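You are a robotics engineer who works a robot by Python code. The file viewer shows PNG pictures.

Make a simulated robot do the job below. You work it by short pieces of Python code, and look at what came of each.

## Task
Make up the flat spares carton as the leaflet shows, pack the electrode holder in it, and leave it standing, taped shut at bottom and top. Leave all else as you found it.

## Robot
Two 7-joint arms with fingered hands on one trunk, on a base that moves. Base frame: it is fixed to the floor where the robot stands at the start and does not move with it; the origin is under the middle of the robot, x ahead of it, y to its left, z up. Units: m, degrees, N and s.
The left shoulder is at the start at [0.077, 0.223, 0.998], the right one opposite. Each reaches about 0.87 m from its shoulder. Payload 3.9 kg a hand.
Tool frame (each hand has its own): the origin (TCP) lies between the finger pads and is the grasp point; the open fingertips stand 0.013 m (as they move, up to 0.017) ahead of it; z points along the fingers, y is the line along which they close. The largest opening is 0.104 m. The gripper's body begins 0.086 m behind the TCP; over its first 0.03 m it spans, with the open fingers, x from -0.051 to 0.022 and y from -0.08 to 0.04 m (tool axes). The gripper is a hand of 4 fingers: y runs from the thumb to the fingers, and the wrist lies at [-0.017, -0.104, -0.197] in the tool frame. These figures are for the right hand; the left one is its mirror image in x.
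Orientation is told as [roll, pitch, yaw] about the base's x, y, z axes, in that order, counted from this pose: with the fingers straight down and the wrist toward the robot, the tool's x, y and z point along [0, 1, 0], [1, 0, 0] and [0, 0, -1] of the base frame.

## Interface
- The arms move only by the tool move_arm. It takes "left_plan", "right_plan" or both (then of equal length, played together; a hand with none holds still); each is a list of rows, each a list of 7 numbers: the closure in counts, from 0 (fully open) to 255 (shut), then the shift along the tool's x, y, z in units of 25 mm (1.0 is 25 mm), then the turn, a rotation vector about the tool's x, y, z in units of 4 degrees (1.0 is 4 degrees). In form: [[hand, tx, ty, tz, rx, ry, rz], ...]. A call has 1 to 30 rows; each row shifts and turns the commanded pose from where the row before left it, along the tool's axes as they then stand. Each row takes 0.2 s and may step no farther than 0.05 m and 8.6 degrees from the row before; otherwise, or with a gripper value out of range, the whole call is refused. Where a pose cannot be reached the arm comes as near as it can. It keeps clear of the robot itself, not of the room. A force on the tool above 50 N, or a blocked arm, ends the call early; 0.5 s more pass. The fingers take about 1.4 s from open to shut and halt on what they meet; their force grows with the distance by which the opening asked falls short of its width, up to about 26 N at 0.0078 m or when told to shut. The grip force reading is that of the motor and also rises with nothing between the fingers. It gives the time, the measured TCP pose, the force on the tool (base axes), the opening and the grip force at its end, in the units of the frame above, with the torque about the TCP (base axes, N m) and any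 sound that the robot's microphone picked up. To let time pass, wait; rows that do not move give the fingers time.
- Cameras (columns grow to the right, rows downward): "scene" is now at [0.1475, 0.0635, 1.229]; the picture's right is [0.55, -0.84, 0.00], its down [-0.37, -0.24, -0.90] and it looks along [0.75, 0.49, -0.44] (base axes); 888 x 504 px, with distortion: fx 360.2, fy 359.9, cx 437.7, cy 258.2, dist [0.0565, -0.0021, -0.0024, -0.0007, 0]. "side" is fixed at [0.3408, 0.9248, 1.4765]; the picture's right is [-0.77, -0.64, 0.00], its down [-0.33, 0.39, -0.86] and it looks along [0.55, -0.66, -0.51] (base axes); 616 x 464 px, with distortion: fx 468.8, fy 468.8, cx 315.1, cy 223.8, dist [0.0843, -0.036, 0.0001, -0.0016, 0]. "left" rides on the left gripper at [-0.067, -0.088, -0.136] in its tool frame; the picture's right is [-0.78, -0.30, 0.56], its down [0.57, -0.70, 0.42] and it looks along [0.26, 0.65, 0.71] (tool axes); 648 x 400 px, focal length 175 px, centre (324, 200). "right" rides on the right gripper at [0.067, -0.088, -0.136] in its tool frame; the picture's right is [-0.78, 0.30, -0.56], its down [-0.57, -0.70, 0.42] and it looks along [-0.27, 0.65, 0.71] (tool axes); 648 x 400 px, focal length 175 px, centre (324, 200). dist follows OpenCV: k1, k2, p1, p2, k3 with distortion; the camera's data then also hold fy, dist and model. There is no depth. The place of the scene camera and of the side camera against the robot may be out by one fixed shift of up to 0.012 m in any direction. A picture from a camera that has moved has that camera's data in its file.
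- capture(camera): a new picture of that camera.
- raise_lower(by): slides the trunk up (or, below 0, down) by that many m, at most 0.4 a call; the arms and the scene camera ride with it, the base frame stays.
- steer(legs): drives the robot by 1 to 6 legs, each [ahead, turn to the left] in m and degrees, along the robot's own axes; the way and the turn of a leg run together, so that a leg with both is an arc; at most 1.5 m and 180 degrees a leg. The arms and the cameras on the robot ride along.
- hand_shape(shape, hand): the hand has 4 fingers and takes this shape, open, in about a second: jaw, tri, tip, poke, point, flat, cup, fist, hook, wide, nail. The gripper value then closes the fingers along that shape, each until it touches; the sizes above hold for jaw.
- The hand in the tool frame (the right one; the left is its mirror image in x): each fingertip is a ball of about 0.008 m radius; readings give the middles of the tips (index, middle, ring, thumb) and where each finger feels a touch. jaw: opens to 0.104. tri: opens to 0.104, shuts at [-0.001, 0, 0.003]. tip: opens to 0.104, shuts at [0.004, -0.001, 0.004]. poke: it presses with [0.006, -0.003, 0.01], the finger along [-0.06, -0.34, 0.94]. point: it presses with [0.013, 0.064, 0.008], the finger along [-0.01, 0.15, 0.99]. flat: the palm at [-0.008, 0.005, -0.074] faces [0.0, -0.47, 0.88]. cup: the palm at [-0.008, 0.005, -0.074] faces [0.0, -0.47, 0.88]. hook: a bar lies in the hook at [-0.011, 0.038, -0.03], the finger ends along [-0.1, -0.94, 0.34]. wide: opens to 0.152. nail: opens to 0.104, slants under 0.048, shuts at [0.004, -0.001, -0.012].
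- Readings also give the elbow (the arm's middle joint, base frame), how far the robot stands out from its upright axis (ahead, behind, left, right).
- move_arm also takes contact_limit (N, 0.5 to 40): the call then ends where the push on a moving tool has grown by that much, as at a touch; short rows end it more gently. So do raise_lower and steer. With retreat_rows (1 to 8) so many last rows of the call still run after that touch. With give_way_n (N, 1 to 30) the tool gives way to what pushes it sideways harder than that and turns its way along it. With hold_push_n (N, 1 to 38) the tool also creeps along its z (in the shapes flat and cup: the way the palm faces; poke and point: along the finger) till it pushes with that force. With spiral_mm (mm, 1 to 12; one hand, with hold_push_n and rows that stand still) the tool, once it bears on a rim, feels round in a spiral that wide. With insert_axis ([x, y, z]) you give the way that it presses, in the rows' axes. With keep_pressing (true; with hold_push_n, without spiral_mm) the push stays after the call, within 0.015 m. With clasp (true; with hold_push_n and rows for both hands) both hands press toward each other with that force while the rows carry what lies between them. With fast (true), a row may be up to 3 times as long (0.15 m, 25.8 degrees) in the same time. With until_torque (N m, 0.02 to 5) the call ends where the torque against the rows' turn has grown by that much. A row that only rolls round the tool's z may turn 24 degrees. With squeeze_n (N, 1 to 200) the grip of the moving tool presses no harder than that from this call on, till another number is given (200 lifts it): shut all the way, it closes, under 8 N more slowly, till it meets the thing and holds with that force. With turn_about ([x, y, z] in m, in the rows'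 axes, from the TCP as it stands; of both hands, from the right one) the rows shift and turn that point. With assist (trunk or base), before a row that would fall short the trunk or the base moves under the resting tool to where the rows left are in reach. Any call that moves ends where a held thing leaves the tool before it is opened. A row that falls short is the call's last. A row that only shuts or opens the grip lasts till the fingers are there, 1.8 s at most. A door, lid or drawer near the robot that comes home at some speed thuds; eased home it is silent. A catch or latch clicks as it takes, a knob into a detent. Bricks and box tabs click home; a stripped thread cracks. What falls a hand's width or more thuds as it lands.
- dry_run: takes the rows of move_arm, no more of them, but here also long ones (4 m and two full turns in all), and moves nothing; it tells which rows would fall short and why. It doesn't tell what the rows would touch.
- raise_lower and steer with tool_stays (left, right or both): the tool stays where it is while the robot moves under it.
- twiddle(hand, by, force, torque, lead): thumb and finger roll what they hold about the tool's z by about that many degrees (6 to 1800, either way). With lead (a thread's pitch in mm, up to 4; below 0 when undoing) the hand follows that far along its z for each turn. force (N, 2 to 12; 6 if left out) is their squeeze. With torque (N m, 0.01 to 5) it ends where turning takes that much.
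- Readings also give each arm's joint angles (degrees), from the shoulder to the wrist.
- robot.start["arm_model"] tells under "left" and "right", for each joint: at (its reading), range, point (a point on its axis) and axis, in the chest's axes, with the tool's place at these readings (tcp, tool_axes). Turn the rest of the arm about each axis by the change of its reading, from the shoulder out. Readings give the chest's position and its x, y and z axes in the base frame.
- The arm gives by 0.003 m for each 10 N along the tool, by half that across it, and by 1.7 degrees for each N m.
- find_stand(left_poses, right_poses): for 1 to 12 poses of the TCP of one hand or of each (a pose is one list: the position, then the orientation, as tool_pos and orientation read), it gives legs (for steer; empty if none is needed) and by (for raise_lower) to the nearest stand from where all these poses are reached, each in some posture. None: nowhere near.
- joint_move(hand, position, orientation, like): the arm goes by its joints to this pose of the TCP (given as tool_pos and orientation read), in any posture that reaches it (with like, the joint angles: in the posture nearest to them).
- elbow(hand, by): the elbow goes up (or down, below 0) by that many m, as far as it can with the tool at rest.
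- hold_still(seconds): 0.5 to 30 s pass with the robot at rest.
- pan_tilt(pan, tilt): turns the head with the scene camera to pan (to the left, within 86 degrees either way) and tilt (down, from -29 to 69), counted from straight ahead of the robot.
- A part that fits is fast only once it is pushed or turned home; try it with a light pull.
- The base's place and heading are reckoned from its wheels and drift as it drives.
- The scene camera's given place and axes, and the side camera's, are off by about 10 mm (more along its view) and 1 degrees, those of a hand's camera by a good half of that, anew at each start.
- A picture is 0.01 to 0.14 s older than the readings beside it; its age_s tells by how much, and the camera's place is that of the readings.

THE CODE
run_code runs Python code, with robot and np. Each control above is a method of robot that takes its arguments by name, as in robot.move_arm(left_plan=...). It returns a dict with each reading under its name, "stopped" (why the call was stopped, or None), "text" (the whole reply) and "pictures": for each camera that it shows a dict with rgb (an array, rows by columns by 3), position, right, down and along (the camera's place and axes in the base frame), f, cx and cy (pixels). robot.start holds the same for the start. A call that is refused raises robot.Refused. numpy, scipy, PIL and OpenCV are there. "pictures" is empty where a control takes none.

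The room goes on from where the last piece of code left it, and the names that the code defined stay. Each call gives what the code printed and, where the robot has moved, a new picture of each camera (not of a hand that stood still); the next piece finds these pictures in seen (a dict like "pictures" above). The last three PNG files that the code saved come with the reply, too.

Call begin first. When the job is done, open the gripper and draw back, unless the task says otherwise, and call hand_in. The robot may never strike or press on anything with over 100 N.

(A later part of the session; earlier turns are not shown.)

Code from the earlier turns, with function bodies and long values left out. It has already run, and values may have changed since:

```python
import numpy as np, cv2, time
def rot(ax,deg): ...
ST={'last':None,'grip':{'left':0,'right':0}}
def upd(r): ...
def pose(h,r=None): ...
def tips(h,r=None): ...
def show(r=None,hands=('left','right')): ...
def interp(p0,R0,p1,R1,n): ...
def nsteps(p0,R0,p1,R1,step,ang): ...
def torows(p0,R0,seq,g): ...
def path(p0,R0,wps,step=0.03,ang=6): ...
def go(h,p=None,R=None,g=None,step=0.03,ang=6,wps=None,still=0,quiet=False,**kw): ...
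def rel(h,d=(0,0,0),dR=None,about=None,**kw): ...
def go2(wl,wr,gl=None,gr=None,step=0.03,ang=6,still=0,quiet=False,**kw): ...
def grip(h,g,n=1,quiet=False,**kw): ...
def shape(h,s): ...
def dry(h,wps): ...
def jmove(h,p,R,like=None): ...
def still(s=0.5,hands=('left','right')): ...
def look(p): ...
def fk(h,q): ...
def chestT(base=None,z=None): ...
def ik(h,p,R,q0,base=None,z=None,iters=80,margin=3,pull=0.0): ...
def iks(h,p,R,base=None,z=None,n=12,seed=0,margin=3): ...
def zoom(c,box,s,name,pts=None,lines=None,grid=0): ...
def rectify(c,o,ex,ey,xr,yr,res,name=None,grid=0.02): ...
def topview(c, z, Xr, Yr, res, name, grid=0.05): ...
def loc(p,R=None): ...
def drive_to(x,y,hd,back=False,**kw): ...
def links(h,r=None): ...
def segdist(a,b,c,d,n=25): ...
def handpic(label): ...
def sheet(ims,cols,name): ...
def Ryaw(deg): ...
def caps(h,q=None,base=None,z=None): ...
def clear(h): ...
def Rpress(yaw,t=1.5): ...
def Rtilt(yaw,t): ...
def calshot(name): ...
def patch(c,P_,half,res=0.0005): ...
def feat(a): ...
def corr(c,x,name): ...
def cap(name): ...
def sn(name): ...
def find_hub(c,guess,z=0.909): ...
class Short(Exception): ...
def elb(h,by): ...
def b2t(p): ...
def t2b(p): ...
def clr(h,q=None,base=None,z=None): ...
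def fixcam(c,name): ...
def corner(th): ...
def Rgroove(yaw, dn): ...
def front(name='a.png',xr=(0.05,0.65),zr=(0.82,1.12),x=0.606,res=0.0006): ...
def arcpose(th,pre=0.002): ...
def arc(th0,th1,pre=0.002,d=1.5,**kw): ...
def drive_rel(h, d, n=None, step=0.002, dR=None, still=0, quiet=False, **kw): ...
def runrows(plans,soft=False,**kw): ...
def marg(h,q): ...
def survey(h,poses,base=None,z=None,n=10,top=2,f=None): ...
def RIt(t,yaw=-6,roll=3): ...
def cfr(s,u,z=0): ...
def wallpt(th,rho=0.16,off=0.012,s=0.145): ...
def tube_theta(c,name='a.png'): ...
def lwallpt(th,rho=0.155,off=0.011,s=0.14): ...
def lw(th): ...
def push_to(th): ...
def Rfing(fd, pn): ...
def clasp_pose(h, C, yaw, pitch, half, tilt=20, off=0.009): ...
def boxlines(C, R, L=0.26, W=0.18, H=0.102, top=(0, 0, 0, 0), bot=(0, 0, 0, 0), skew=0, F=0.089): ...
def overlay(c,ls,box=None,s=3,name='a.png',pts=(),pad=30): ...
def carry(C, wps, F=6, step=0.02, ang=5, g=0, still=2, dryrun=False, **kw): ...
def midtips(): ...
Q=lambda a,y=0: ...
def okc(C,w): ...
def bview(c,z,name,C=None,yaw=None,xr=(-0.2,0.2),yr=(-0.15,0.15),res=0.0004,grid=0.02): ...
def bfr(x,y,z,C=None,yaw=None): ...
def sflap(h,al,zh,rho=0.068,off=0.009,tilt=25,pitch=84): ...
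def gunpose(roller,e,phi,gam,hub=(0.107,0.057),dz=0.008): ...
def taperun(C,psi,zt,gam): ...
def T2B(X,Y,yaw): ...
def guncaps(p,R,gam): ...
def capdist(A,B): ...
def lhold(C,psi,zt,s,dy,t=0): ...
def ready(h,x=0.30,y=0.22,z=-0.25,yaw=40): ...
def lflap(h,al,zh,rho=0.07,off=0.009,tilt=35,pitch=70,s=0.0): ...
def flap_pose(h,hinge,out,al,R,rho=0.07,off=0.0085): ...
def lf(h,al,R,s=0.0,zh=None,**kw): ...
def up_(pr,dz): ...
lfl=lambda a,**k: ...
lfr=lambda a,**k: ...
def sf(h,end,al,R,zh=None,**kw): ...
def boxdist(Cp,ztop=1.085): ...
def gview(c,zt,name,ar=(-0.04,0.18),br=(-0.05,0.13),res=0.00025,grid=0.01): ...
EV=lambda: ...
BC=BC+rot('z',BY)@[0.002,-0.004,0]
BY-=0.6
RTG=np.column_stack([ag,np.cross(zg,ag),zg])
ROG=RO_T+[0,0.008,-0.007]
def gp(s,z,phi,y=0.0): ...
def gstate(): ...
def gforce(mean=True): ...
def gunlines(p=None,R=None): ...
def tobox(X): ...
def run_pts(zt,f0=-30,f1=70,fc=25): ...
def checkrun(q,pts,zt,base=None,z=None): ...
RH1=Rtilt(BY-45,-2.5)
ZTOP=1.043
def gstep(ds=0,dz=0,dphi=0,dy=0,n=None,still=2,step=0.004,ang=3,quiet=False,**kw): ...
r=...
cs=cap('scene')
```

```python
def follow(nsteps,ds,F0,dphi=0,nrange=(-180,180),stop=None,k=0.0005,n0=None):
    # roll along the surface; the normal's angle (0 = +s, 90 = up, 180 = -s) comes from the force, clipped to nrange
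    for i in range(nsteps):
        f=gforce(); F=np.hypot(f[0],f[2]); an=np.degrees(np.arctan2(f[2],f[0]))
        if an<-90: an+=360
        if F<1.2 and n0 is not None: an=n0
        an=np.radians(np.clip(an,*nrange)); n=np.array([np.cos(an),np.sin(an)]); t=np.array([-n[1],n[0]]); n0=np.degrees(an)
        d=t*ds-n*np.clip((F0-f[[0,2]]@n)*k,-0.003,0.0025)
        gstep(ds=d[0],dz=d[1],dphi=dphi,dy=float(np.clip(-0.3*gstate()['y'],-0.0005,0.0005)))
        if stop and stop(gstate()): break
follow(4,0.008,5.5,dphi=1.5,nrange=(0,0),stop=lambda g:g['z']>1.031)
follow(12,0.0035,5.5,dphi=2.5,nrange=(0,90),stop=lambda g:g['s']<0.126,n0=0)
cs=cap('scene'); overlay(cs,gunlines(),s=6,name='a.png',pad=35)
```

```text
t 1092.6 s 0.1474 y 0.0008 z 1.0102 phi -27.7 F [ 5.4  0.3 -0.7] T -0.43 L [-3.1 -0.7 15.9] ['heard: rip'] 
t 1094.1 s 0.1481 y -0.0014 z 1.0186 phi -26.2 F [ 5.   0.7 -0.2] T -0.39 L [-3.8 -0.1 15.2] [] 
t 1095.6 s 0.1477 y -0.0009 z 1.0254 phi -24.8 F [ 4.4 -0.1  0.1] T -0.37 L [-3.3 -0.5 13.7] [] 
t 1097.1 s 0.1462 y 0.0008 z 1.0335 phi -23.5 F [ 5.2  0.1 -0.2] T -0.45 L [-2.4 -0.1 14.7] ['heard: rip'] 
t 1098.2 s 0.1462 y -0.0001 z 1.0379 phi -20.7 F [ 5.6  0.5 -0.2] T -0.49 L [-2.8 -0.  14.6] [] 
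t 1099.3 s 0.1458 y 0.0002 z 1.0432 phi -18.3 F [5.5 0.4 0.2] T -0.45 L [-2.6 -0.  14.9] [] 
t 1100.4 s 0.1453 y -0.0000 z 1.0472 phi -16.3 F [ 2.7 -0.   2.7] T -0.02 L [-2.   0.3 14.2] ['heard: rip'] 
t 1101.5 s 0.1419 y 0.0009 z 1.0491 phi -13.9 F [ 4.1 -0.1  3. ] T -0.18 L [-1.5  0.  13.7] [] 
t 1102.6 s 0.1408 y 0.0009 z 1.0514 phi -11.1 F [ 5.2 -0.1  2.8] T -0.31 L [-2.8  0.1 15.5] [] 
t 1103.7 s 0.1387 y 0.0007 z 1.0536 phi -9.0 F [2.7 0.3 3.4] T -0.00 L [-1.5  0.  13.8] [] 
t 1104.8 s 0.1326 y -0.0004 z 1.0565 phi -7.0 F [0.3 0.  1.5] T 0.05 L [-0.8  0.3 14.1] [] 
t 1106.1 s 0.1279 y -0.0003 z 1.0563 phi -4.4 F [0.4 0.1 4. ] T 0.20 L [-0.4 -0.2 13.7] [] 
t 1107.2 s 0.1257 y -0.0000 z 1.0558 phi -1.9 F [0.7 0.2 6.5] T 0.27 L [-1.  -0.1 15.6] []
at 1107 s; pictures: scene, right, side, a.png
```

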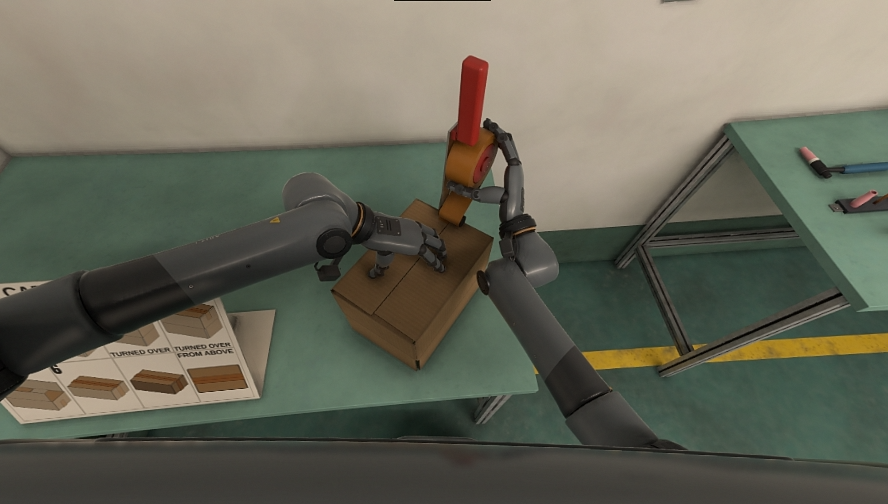

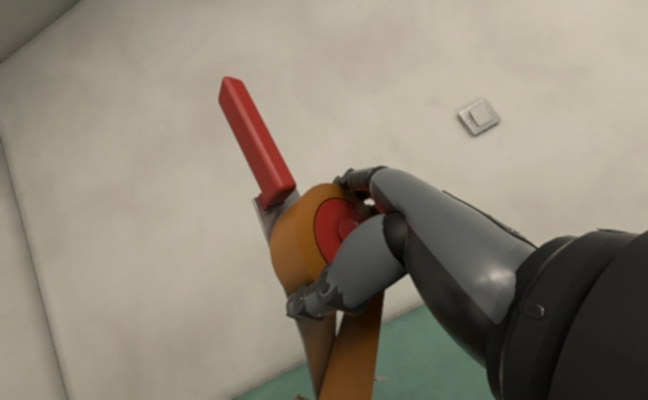

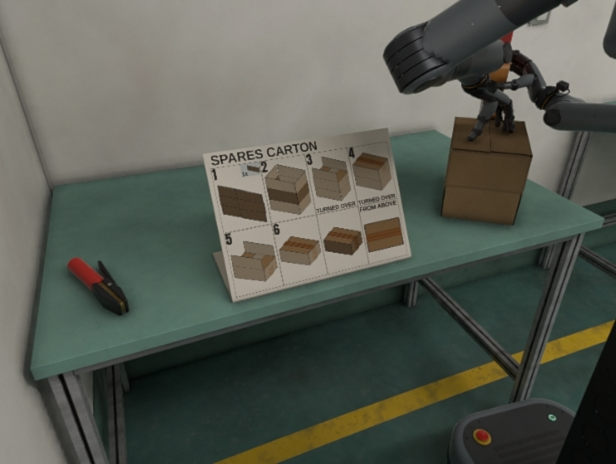

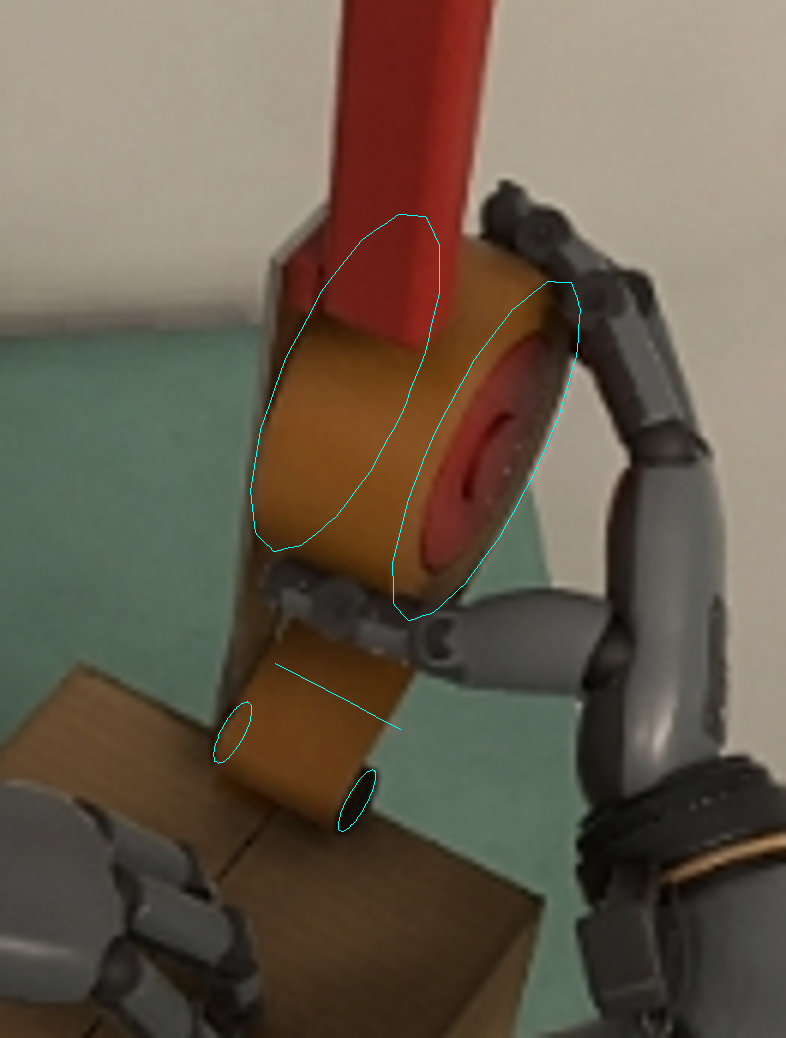

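```python
follow(4,0.011,9,dphi=0.5,nrange=(90,90),stop=lambda g:g['s']<0.097)
r=rel('left',(0,0,0.012),step=0.003,g=0,still=2); print(gforce())
r=rel('left',rot('z',BY)@[-0.02,0.0,0.04],g=0)
r=go('left',bfr(-0.04,0.17,1.17),RH1,g=0); print(gforce(False),clr('left'))
cs=cap('scene'); bview(cs,ZTOP,'a.png',xr=(-0.18,0.22)); cl=cap('left'); overlay(cl,gunlines(),s=5,name='b.png',pad=40)
```

```text
t 1108.7 s 0.1147 y 0.0008 z 1.0553 phi -1.7 F [ 1.1 -0.   7.8] T 0.35 L [-0.2 -1.  15.5] [] 
t 1110.2 s 0.1016 y -0.0003 z 1.0551 phi -1.2 F [ 0.8 -0.2 10. ] T 0.39 L [-0.6 -0.1 15.6] ['heard: rip'] 
t 1111.7 s 0.0912 y -0.0008 z 1.0564 phi -0.3 F [0.9 0.3 9.7] T 0.36 L [-0.4 -0.1 15.2] ['heard: rip'] 
L p[ 0.7283 -0.2537  1.0536] z[-0.02 -0.03 -1.  ] y[-0.39 -0.92  0.04] F[0.3 0.4 0.2] T[0.1  0.01 0.01] gap 0.1002 gf 0.0 q[ 25  53 -54 118  65 -49 -23]
  t 1114.2 stopped: None ['left_mean force: [0.1, 0.41, 0.75]', 'left_touch: [-, -, -, [-0.0003, -0.0598, 0.0095]]', 'right_mean force: [-0.76, -0.34, 6.61]', 'right_touch: [[0.0122, 0.0579, -0.0247], [-0.0112, 0.0588, 0.0025], [-0.0313, 0.0555, -0.0252], [0.0023, -0.0429, -0.0311]]', "left joints allow a turn about the tool's z of: [190.0, -140.0]"]
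[ 0.  -0.8 10.9]
L p[ 0.7217 -0.2351  1.094 ] z[-0.02 -0.04 -1.  ] y[-0.39 -0.92  0.04] F[ 1.1 -0.1  0.2] T[-0.01 -0.03 -0.02] gap 0.1038 gf 0.1 q[ 23  59 -50 126  66 -51 -20]
  t 1115.1 stopped: None ['right_touch: [[0.012, 0.0574, -0.0252], [-0.0107, 0.0585, 0.0029], [-0.0314, 0.0556, -0.0257], [0.0019, -0.0443, -0.031]]', "left joints allow a turn about the tool's z of: [190.0, -140.0]"]
L p[ 0.8817 -0.1734  1.1702] z[-0.02 -0.04 -1.  ] y[-0.39 -0.92  0.05] F[-0.1  0.9  0.6] T[ 0.    0.02 -0.01] gap 0.1012 gf 0.1 q[ 29  69 -33 110 101 -62 -46]
  t 1117.0 stopped: None ['right_touch: [[0.0115, 0.0573, -0.0249], [-0.0105, 0.059, 0.0028], [-0.0317, 0.0553, -0.025], [0.0019, -0.0446, -0.0311]]', "left joints allow a turn about the tool's z of: [150.0, -180.0]"]
[-0.4 -0.1 11.4] ('cam', 0.17, 0.397, 'palm', 0.367)
at 1117 s; pictures: scene, right, left, side, a.png, b.png
```

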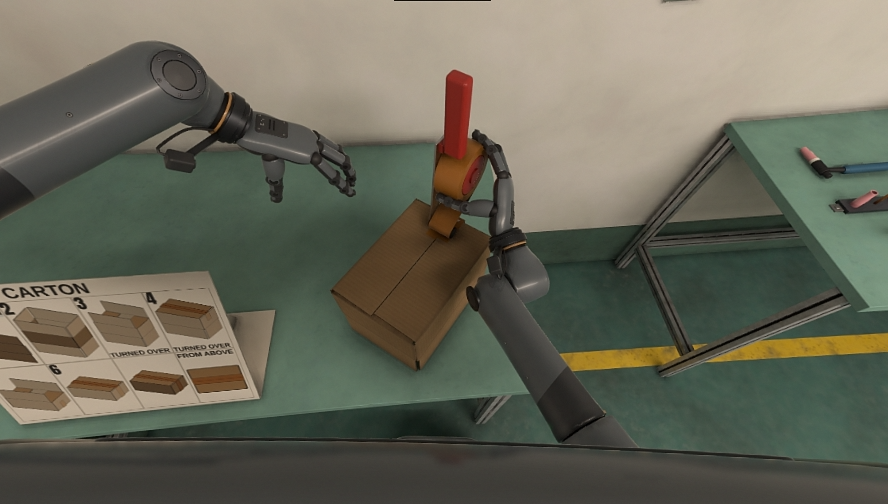

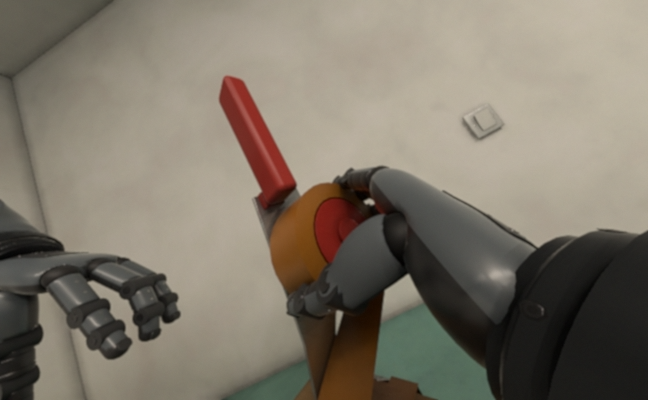

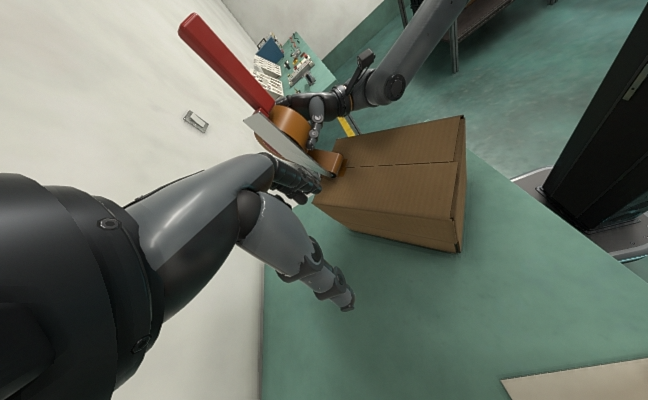

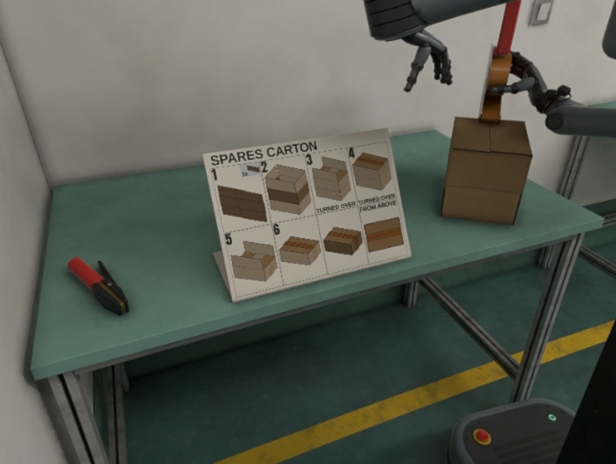

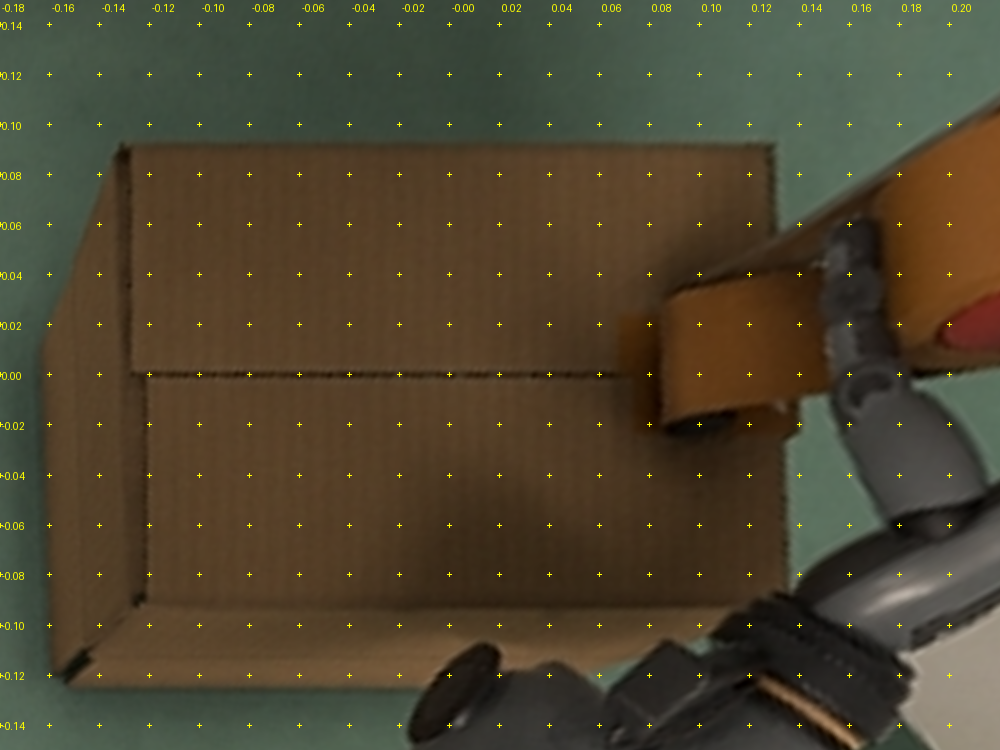

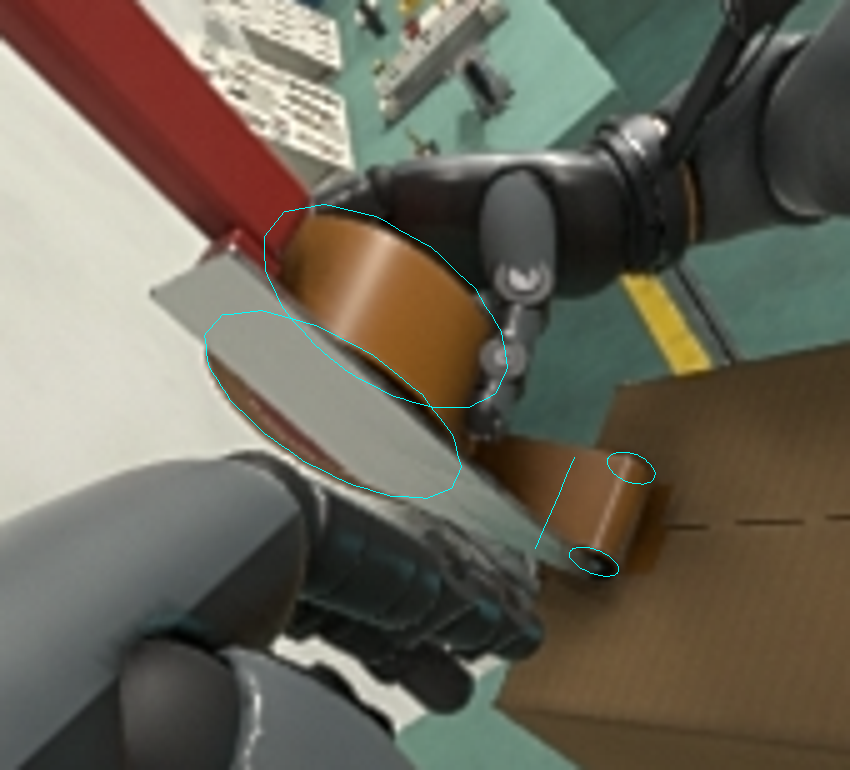

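```python
follow(20,0.012,8.5,dphi=2.4,nrange=(90,90),stop=lambda g:g['s']<-0.102)
print(boxdist(caps('right'),ZTOP),ST['last']['right_joint angles'],ST['last']['right_touch'])
look(bfr(-0.03,0,1.05))
cs=cap('scene'); bview(cs,ZTOP,'a.png',xr=(-0.18,0.22)); cl=cap('left'); overlay(cl,gunlines()+boxlines(BC,rot('z',BY),top=None,bot=None),s=4,name='b.png',pad=20)
```

```text
t 1118.7 s 0.0809 y 0.0012 z 1.0560 phi 1.9 F [ 0.7  0.6 10. ] T 0.35 L [ 0.3 -0.1 -0.2] [] 
t 1120.4 s 0.0692 y 0.0013 z 1.0572 phi 4.5 F [ 1.1 -0.2 10.2] T 0.29 L [ 0.2  0.1 -0.1] ['heard: rip'] 
t 1122.1 s 0.0553 y 0.0010 z 1.0570 phi 7.0 F [0.9 0.2 7.9] T 0.17 L [ 0.2 -0.1 -0.2] [] 
t 1123.8 s 0.0450 y -0.0012 z 1.0559 phi 9.5 F [0.6 0.  9.2] T 0.18 L [ 0.1  0.1 -0.1] ['heard: rip'] 
t 1125.5 s 0.0320 y 0.0012 z 1.0553 phi 11.8 F [0.8 0.  8.9] T 0.13 L [ 0.2 -0.2  0. ] [] 
t 1127.2 s 0.0218 y 0.0004 z 1.0567 phi 14.3 F [ 0.9 -0.3  7.9] T 0.07 L [-0.1 -0.1  0. ] ['heard: rip'] 
t 1128.9 s 0.0101 y -0.0001 z 1.0563 phi 16.7 F [0.4 0.3 7.1] T 0.02 L [ 0.1 -0.4 -0.2] [] 
t 1130.6 s -0.0030 y -0.0006 z 1.0564 phi 19.4 F [ 1.1 -0.1  9.7] T -0.05 L [-0.2 -0.2  0.1] ['heard: rip'] 
t 1132.3 s -0.0139 y 0.0009 z 1.0567 phi 21.9 F [ 0.7 -0.2  8.1] T -0.11 L [-0.  -0.4  0.1] [] 
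t 1134.0 s -0.0252 y 0.0009 z 1.0569 phi 24.4 F [0.7 0.4 9.5] T -0.16 L [ 0.2 -0.1  0.2] ['heard: rip'] 
t 1135.7 s -0.0369 y -0.0005 z 1.0564 phi 26.8 F [ 0.5 -0.4  7.6] T -0.08 L [ 0.   0.  -0.1] [] 
t 1137.4 s -0.0500 y 0.0003 z 1.0561 phi 29.1 F [ 0.9 -0.4  7.5] T -0.20 L [-0.1  0.2 -0.1] ['heard: rip'] 
t 1139.1 s -0.0609 y 0.0014 z 1.0558 phi 31.6 F [ 0.2 -0.5  6.7] T -0.22 L [0.1 0.5 0. ] [] 
t 1140.8 s -0.0722 y -0.0015 z 1.0562 phi 34.3 F [0.6 0.1 9.3] T -0.34 L [ 0.2  0.1 -0.3] ['heard: rip'] 
t 1142.5 s -0.0867 y -0.0006 z 1.0570 phi 36.6 F [0.9 0.1 7.6] T -0.29 L [ 0.3 -0.1 -0.1] ['heard: rip'] 
t 1144.2 s -0.0965 y -0.0005 z 1.0555 phi 39.3 F [ 1.  -0.1  9.5] T -0.44 L [0.1 0.2 0.1] [] 
t 1145.9 s -0.1090 y 0.0002 z 1.0549 phi 41.4 F [ 0.3 -0.1  5.5] T -0.30 L [-0.1 -0.2  0.3] ['heard: rip'] 
(0.025, 'hand') [-20.7, 6.2, -53.1, 89.7, -7.9, 55.9, 12.5] [[0.0127, 0.0563, -0.0247], [-0.011, 0.0591, 0.0023], [-0.0315, 0.0553, -0.0241], [0.0011, -0.0436, -0.0315]]
at 1147 s; pictures: scene, right, side, a.png, b.png
```

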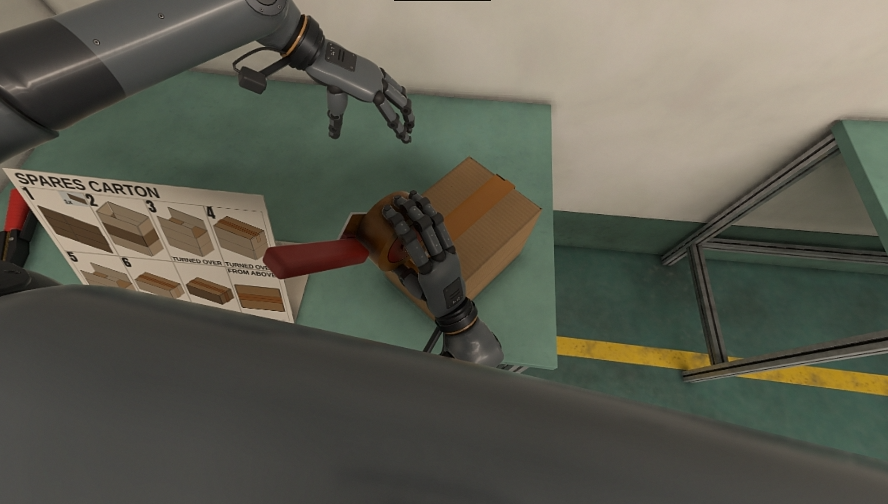

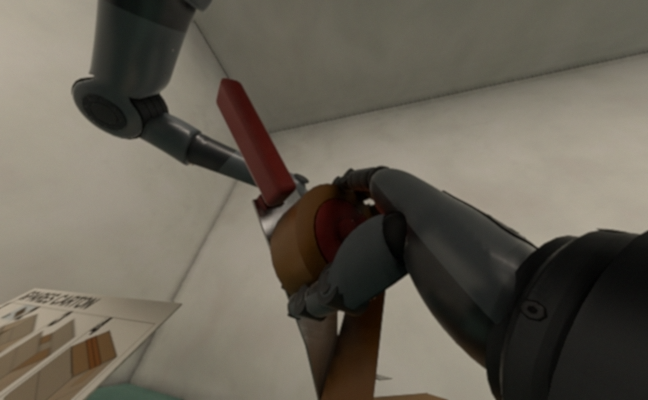

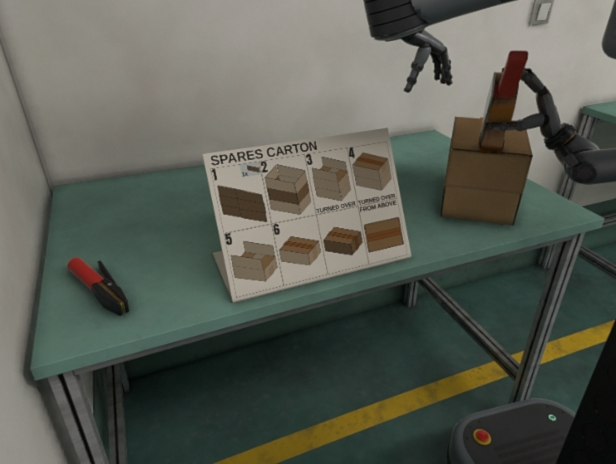

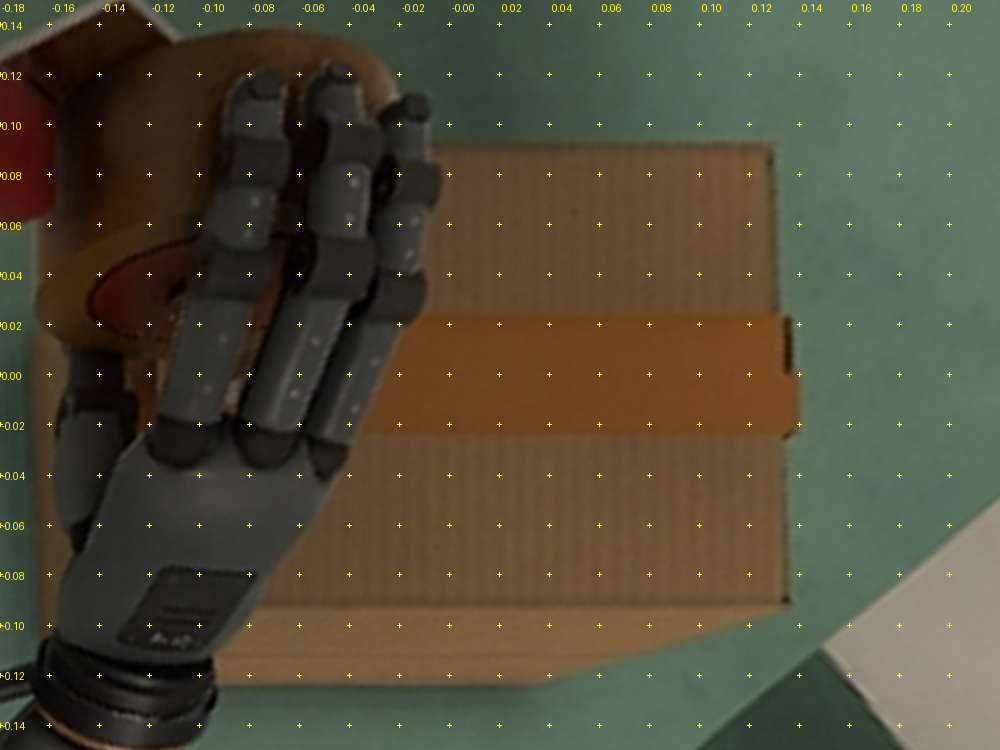

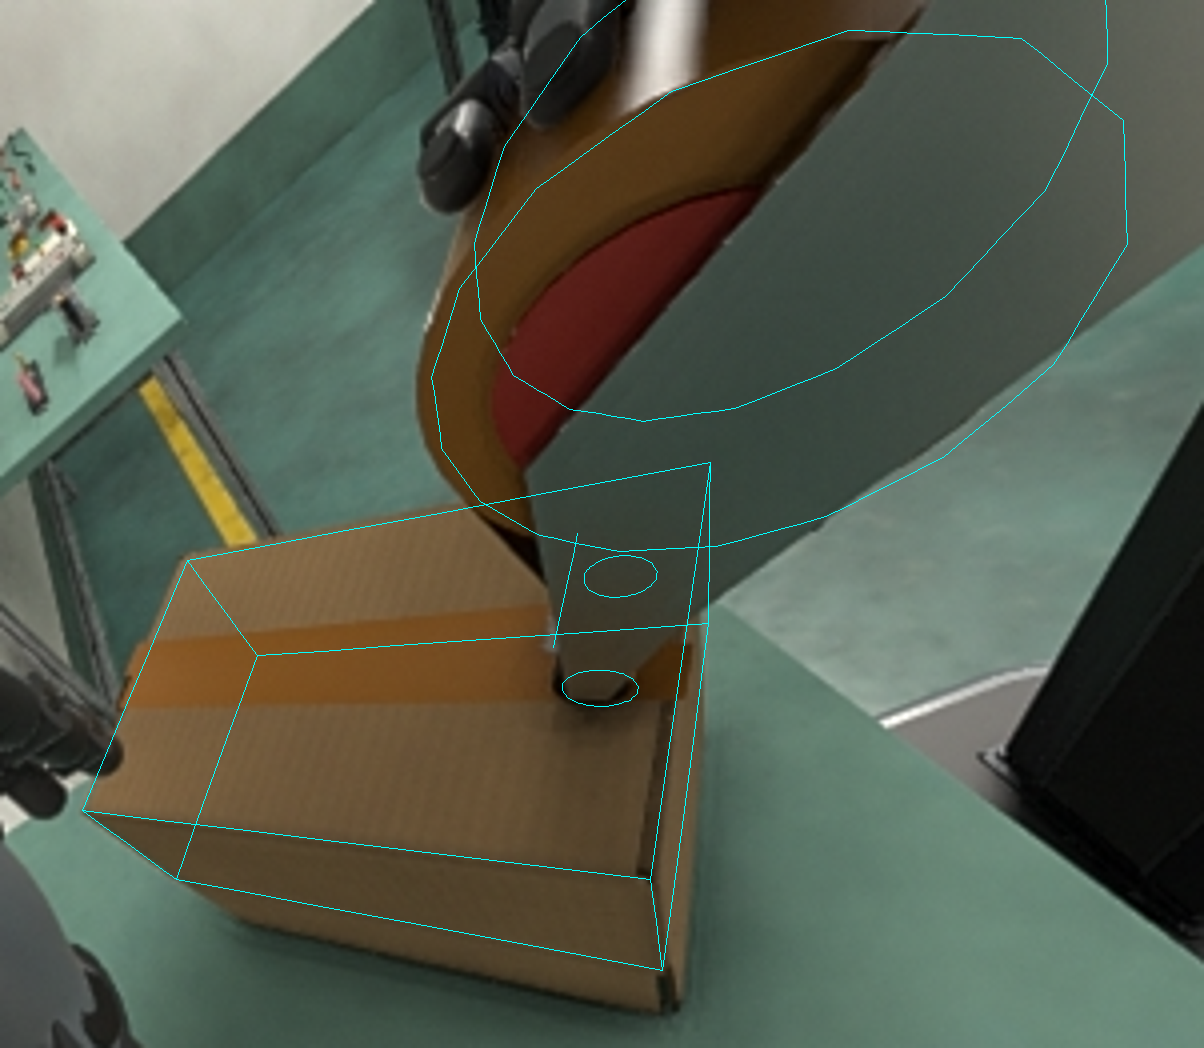

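```python
RH2=Rtilt(BY-70,-2.5)
wl=[(bfr(0.06,0.15,1.15),RH2),(bfr(0.06,0,1.10),RH2),(bfr(0.06,0,1.058),RH2)]
d=dry('left',wl); print(d)
if 'every row' in d:
    r=go('left',wps=wl[:2],g=0); print(clr('left'),capdist(caps('left'),caps('right')),capdist(caps('left'),guncaps(*pose('right'),55)))
    r=go('left',*wl[2],g=0,step=0.006,contact_limit=8)
    r=upd(robot.move_arm(left_plan=[[0]*7]*8,hold_push_n=15,keep_pressing=True)); show(r,('left',)); print(gforce())
```

```text
every row is in reach
left fingertips at the last pose, as now bent (base frame): [[0.708, -0.359, 1.06], [0.722, -0.377, 1.059], [0.738, -0.395, 1.063], [0.804, -0.288, 1.057]]
L p[ 0.759  -0.3289  1.1028] z[-0.03 -0.03 -1.  ] y[-0.74 -0.67  0.04] F[ 0.7 -0.1  0.4] T[ 0.02  0.02 -0.01] gap 0.1012 gf 0.1 q[ 44  40 -52  97  89 -68 -53]
  t 1150.5 stopped: None ['right_touch: [[0.0119, 0.0565, -0.0245], [-0.0112, 0.0587, 0.0036], [-0.032, 0.0557, -0.0234], [0.0008, -0.0441, -0.0299]]', "left joints allow a turn about the tool's z of: [140.0, -60.0]"]
('elbow', 0.148, 0.387, 'palm', 0.301) (0.115, 'cam', 'palm') (0.048, 'upper', 'handle')
L p[ 0.7605 -0.3278  1.0577] z[-0.03 -0.02 -1.  ] y[-0.74 -0.67  0.04] F[ 0.5 -0.2  0.7] T[ 0.04 -0.02  0.  ] gap 0.1012 gf 0.1 q[ 42  36 -54  91  88 -66 -58]
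  t 1152.7 stopped: None ['right_touch: [[0.0118, 0.0557, -0.0244], [-0.0113, 0.0592, 0.0033], [-0.0318, 0.0547, -0.024], [0.0009, -0.044, -0.0302]]', "left joints allow a turn about the tool's z of: [140.0, -40.0]"]
L p[ 0.7599 -0.3285  1.0528] z[-0.03 -0.03 -1.  ] y[-0.74 -0.67  0.04] F[ 0.1  1.6 14.8] T[ 0.17 -0.19  0.02] gap 0.1038 gf 0.1 q[ 42  36 -54  90  87 -65 -59]
  t 1154.8 stopped: None ['left_mean force: [0.21, 1.15, 12.34]', 'left_still pressing with: 15', 'left_touch: [-, [0.01, 0.063, 0.0123], -, [0.0001, -0.0611, 0.0076]]', 'right_mean force: [0.27, -0.32, 1.76]', 'right_touch: [[0.0126, 0.0553, -0.0251], [-0.011, 0.0585, 0.0034], [-0.032, 0.0548, -0.0233], [0.0006, -0.045, -0.0296]]', "left joints allow a turn about the tool's z of: [140.0, -30.0]"]
[0.4 0.1 6. ]
at 1155 s; pictures: scene, left, side
```

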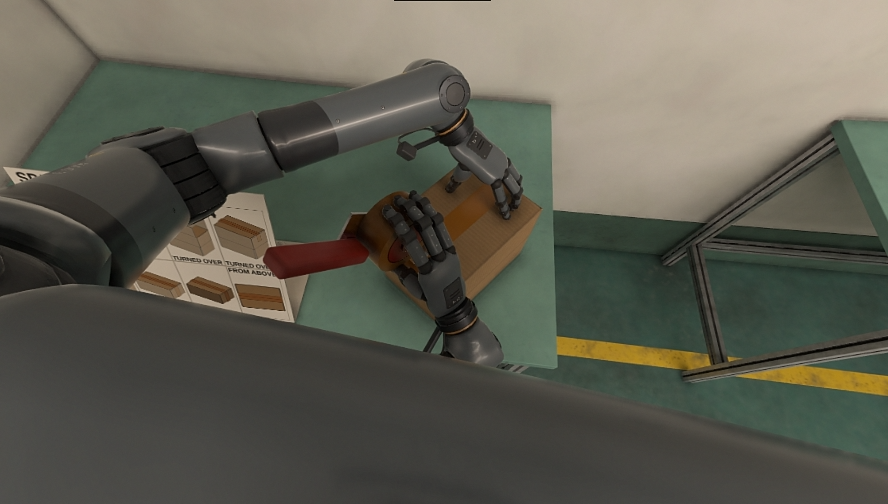

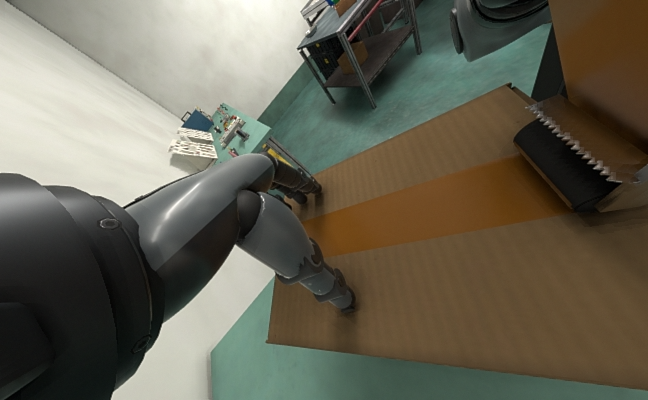

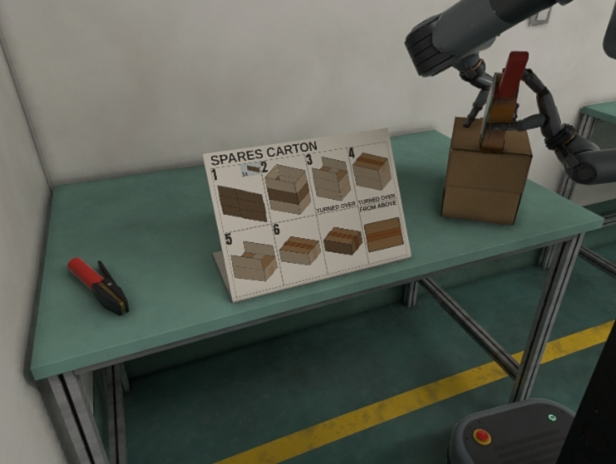

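```python
import inspect
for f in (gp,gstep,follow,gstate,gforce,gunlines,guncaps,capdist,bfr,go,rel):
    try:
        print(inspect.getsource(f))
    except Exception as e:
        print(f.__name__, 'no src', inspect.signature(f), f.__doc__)
print(gstate(), gforce())
print(RTG,ROG)
```

```text
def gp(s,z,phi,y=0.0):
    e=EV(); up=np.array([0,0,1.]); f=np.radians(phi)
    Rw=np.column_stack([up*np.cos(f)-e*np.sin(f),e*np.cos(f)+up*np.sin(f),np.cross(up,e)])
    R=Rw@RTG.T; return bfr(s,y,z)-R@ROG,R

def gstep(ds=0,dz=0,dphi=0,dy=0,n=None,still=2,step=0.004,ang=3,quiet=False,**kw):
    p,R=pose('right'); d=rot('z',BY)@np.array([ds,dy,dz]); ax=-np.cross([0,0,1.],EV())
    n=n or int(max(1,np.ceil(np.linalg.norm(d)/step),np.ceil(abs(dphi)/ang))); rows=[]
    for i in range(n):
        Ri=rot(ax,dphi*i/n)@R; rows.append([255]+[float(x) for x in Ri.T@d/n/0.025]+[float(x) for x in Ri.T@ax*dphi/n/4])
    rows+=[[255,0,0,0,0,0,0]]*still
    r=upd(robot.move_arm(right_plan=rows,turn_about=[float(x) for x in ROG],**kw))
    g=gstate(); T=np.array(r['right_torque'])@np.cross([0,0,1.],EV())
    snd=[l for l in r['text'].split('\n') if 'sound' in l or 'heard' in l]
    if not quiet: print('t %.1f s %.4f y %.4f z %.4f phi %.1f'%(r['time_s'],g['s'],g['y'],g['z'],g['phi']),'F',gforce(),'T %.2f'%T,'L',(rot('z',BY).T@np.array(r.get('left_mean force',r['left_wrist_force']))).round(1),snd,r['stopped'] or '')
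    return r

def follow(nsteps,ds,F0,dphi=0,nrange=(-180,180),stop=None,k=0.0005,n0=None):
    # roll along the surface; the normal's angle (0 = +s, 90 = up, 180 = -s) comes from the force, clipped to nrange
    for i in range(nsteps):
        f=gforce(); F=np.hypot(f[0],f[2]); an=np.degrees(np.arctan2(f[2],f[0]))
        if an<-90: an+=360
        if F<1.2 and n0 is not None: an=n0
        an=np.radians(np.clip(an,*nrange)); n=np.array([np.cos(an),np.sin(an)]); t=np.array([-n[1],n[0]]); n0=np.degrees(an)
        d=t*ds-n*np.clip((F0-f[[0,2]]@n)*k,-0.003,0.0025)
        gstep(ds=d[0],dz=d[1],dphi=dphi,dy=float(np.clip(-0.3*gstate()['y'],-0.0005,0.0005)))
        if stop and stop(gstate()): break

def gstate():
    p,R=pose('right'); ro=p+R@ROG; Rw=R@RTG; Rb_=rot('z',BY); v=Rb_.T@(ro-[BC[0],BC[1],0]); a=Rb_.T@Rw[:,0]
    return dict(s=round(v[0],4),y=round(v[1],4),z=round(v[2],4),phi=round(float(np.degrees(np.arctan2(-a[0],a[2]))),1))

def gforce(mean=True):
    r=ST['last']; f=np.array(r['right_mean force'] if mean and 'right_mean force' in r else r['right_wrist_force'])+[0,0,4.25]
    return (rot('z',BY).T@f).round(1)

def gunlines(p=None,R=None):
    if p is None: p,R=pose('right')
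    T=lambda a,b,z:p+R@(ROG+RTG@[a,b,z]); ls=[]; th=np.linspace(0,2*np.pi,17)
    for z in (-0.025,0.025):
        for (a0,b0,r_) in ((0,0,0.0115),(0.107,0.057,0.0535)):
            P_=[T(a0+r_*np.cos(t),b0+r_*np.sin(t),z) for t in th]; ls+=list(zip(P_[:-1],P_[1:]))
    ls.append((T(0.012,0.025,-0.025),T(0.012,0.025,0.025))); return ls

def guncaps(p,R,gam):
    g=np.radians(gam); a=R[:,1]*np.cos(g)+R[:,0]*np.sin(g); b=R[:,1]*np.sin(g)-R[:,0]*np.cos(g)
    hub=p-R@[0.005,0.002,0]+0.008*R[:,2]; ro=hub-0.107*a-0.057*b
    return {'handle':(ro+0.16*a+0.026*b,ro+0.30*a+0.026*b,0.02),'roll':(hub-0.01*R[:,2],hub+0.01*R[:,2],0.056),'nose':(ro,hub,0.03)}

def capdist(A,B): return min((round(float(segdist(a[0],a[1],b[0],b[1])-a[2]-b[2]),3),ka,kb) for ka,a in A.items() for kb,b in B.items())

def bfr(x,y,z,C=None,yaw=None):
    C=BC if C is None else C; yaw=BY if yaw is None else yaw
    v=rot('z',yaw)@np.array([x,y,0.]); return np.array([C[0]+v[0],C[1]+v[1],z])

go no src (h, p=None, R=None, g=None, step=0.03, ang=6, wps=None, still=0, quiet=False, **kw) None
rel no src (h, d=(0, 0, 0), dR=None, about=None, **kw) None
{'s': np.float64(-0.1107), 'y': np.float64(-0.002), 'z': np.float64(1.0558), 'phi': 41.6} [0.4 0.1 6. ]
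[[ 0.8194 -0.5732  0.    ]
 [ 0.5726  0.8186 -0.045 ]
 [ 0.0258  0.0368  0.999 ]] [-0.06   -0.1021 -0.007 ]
at 1155 s; pictures: none, as the robot has not moved
```

```python
from PIL import Image
ims=[]
for c in ('scene','left','right'):
    p=cap(c); Image.fromarray(p['rgb']).resize((p['rgb'].shape[1]*2 if c!='scene' else int(888*1.5),p['rgb'].shape[0]*2 if c!='scene' else int(504*1.5))).save(f'/tmp/v_{c}.png')
print(capdist(caps('left'),guncaps(*pose('right'),55)))
print(ST['last']['text'])
```

```text
(0.035, 'upper', 'handle')
time_s: 1154.8
left_tool_pos: [0.7599, -0.3285, 1.0528]
left_orientation: [0.1, -2.2, -137.8]
left_wrist_force: [0.1, 1.6, 14.8]
left_mean force: [0.21, 1.15, 12.34]
left_still pressing with: 15
left_torque: [0.17, -0.19, 0.02]
left_finger_gap: 0.1038
left_gripper_force: 0.1
left_shape: jaw
left_fingertips: [[-0.012, 0.0587, 0.0032], [0.0104, 0.0595, 0.0044], [0.035, 0.06, 0.0002], [-0.0004, -0.0611, 0.0012]]
left_touch: [-, [0.01, 0.063, 0.0123], -, [0.0001, -0.0611, 0.0076]]
left_joint angles: [42.0, 35.8, -53.8, 90.3, 87.4, -65.0, -58.7]
left_elbow: [0.7619, 0.0678, 1.3116]
right_tool_pos: [0.6836, -0.1386, 1.1692]
right_orientation: [100.4, -76.3, -78.5]
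right_wrist_force: [-0.6, 1.0, 2.6]
right_mean force: [0.27, -0.32, 1.76]
right_torque: [-0.21, -0.15, -0.02]
right_finger_gap: 0.0984
right_gripper_force: 26.0
right_shape: wide
right_fingertips: [[0.0124, 0.0659, -0.0021], [-0.0109, 0.0632, 0.0042], [-0.0346, 0.061, -0.0001], [-0.0001, -0.0534, 0.0019]]
right_touch: [[0.0126, 0.0553, -0.0251], [-0.011, 0.0585, 0.0034], [-0.032, 0.0548, -0.0233], [0.0006, -0.045, -0.0296]]
right_joint angles: [-20.6, 6.2, -53.1, 89.7, -7.9, 56.0, 12.5]
right_elbow: [0.1847, -0.2334, 1.1922]
left joints allow a turn about the tool's z of: [140.0, -30.0]
trunk travel left (down, up): [-0.921, 0.019]
robot x, y, heading: [0.3323, -0.0577, -34.3]
stands out: [0.602, 0.235, 0.424, 0.296]
chest position: [0.329, -0.0537, 1.4697]
chest axes: [[0.824, -0.5666, 0.0017], [0.5666, 0.824, -0.0002], [-0.0013, 0.0011, 1.0]]
head pan, tilt: [11.8, 64.2]
at 1155 s; pictures: v_scene.png, v_left.png, v_right.png
```

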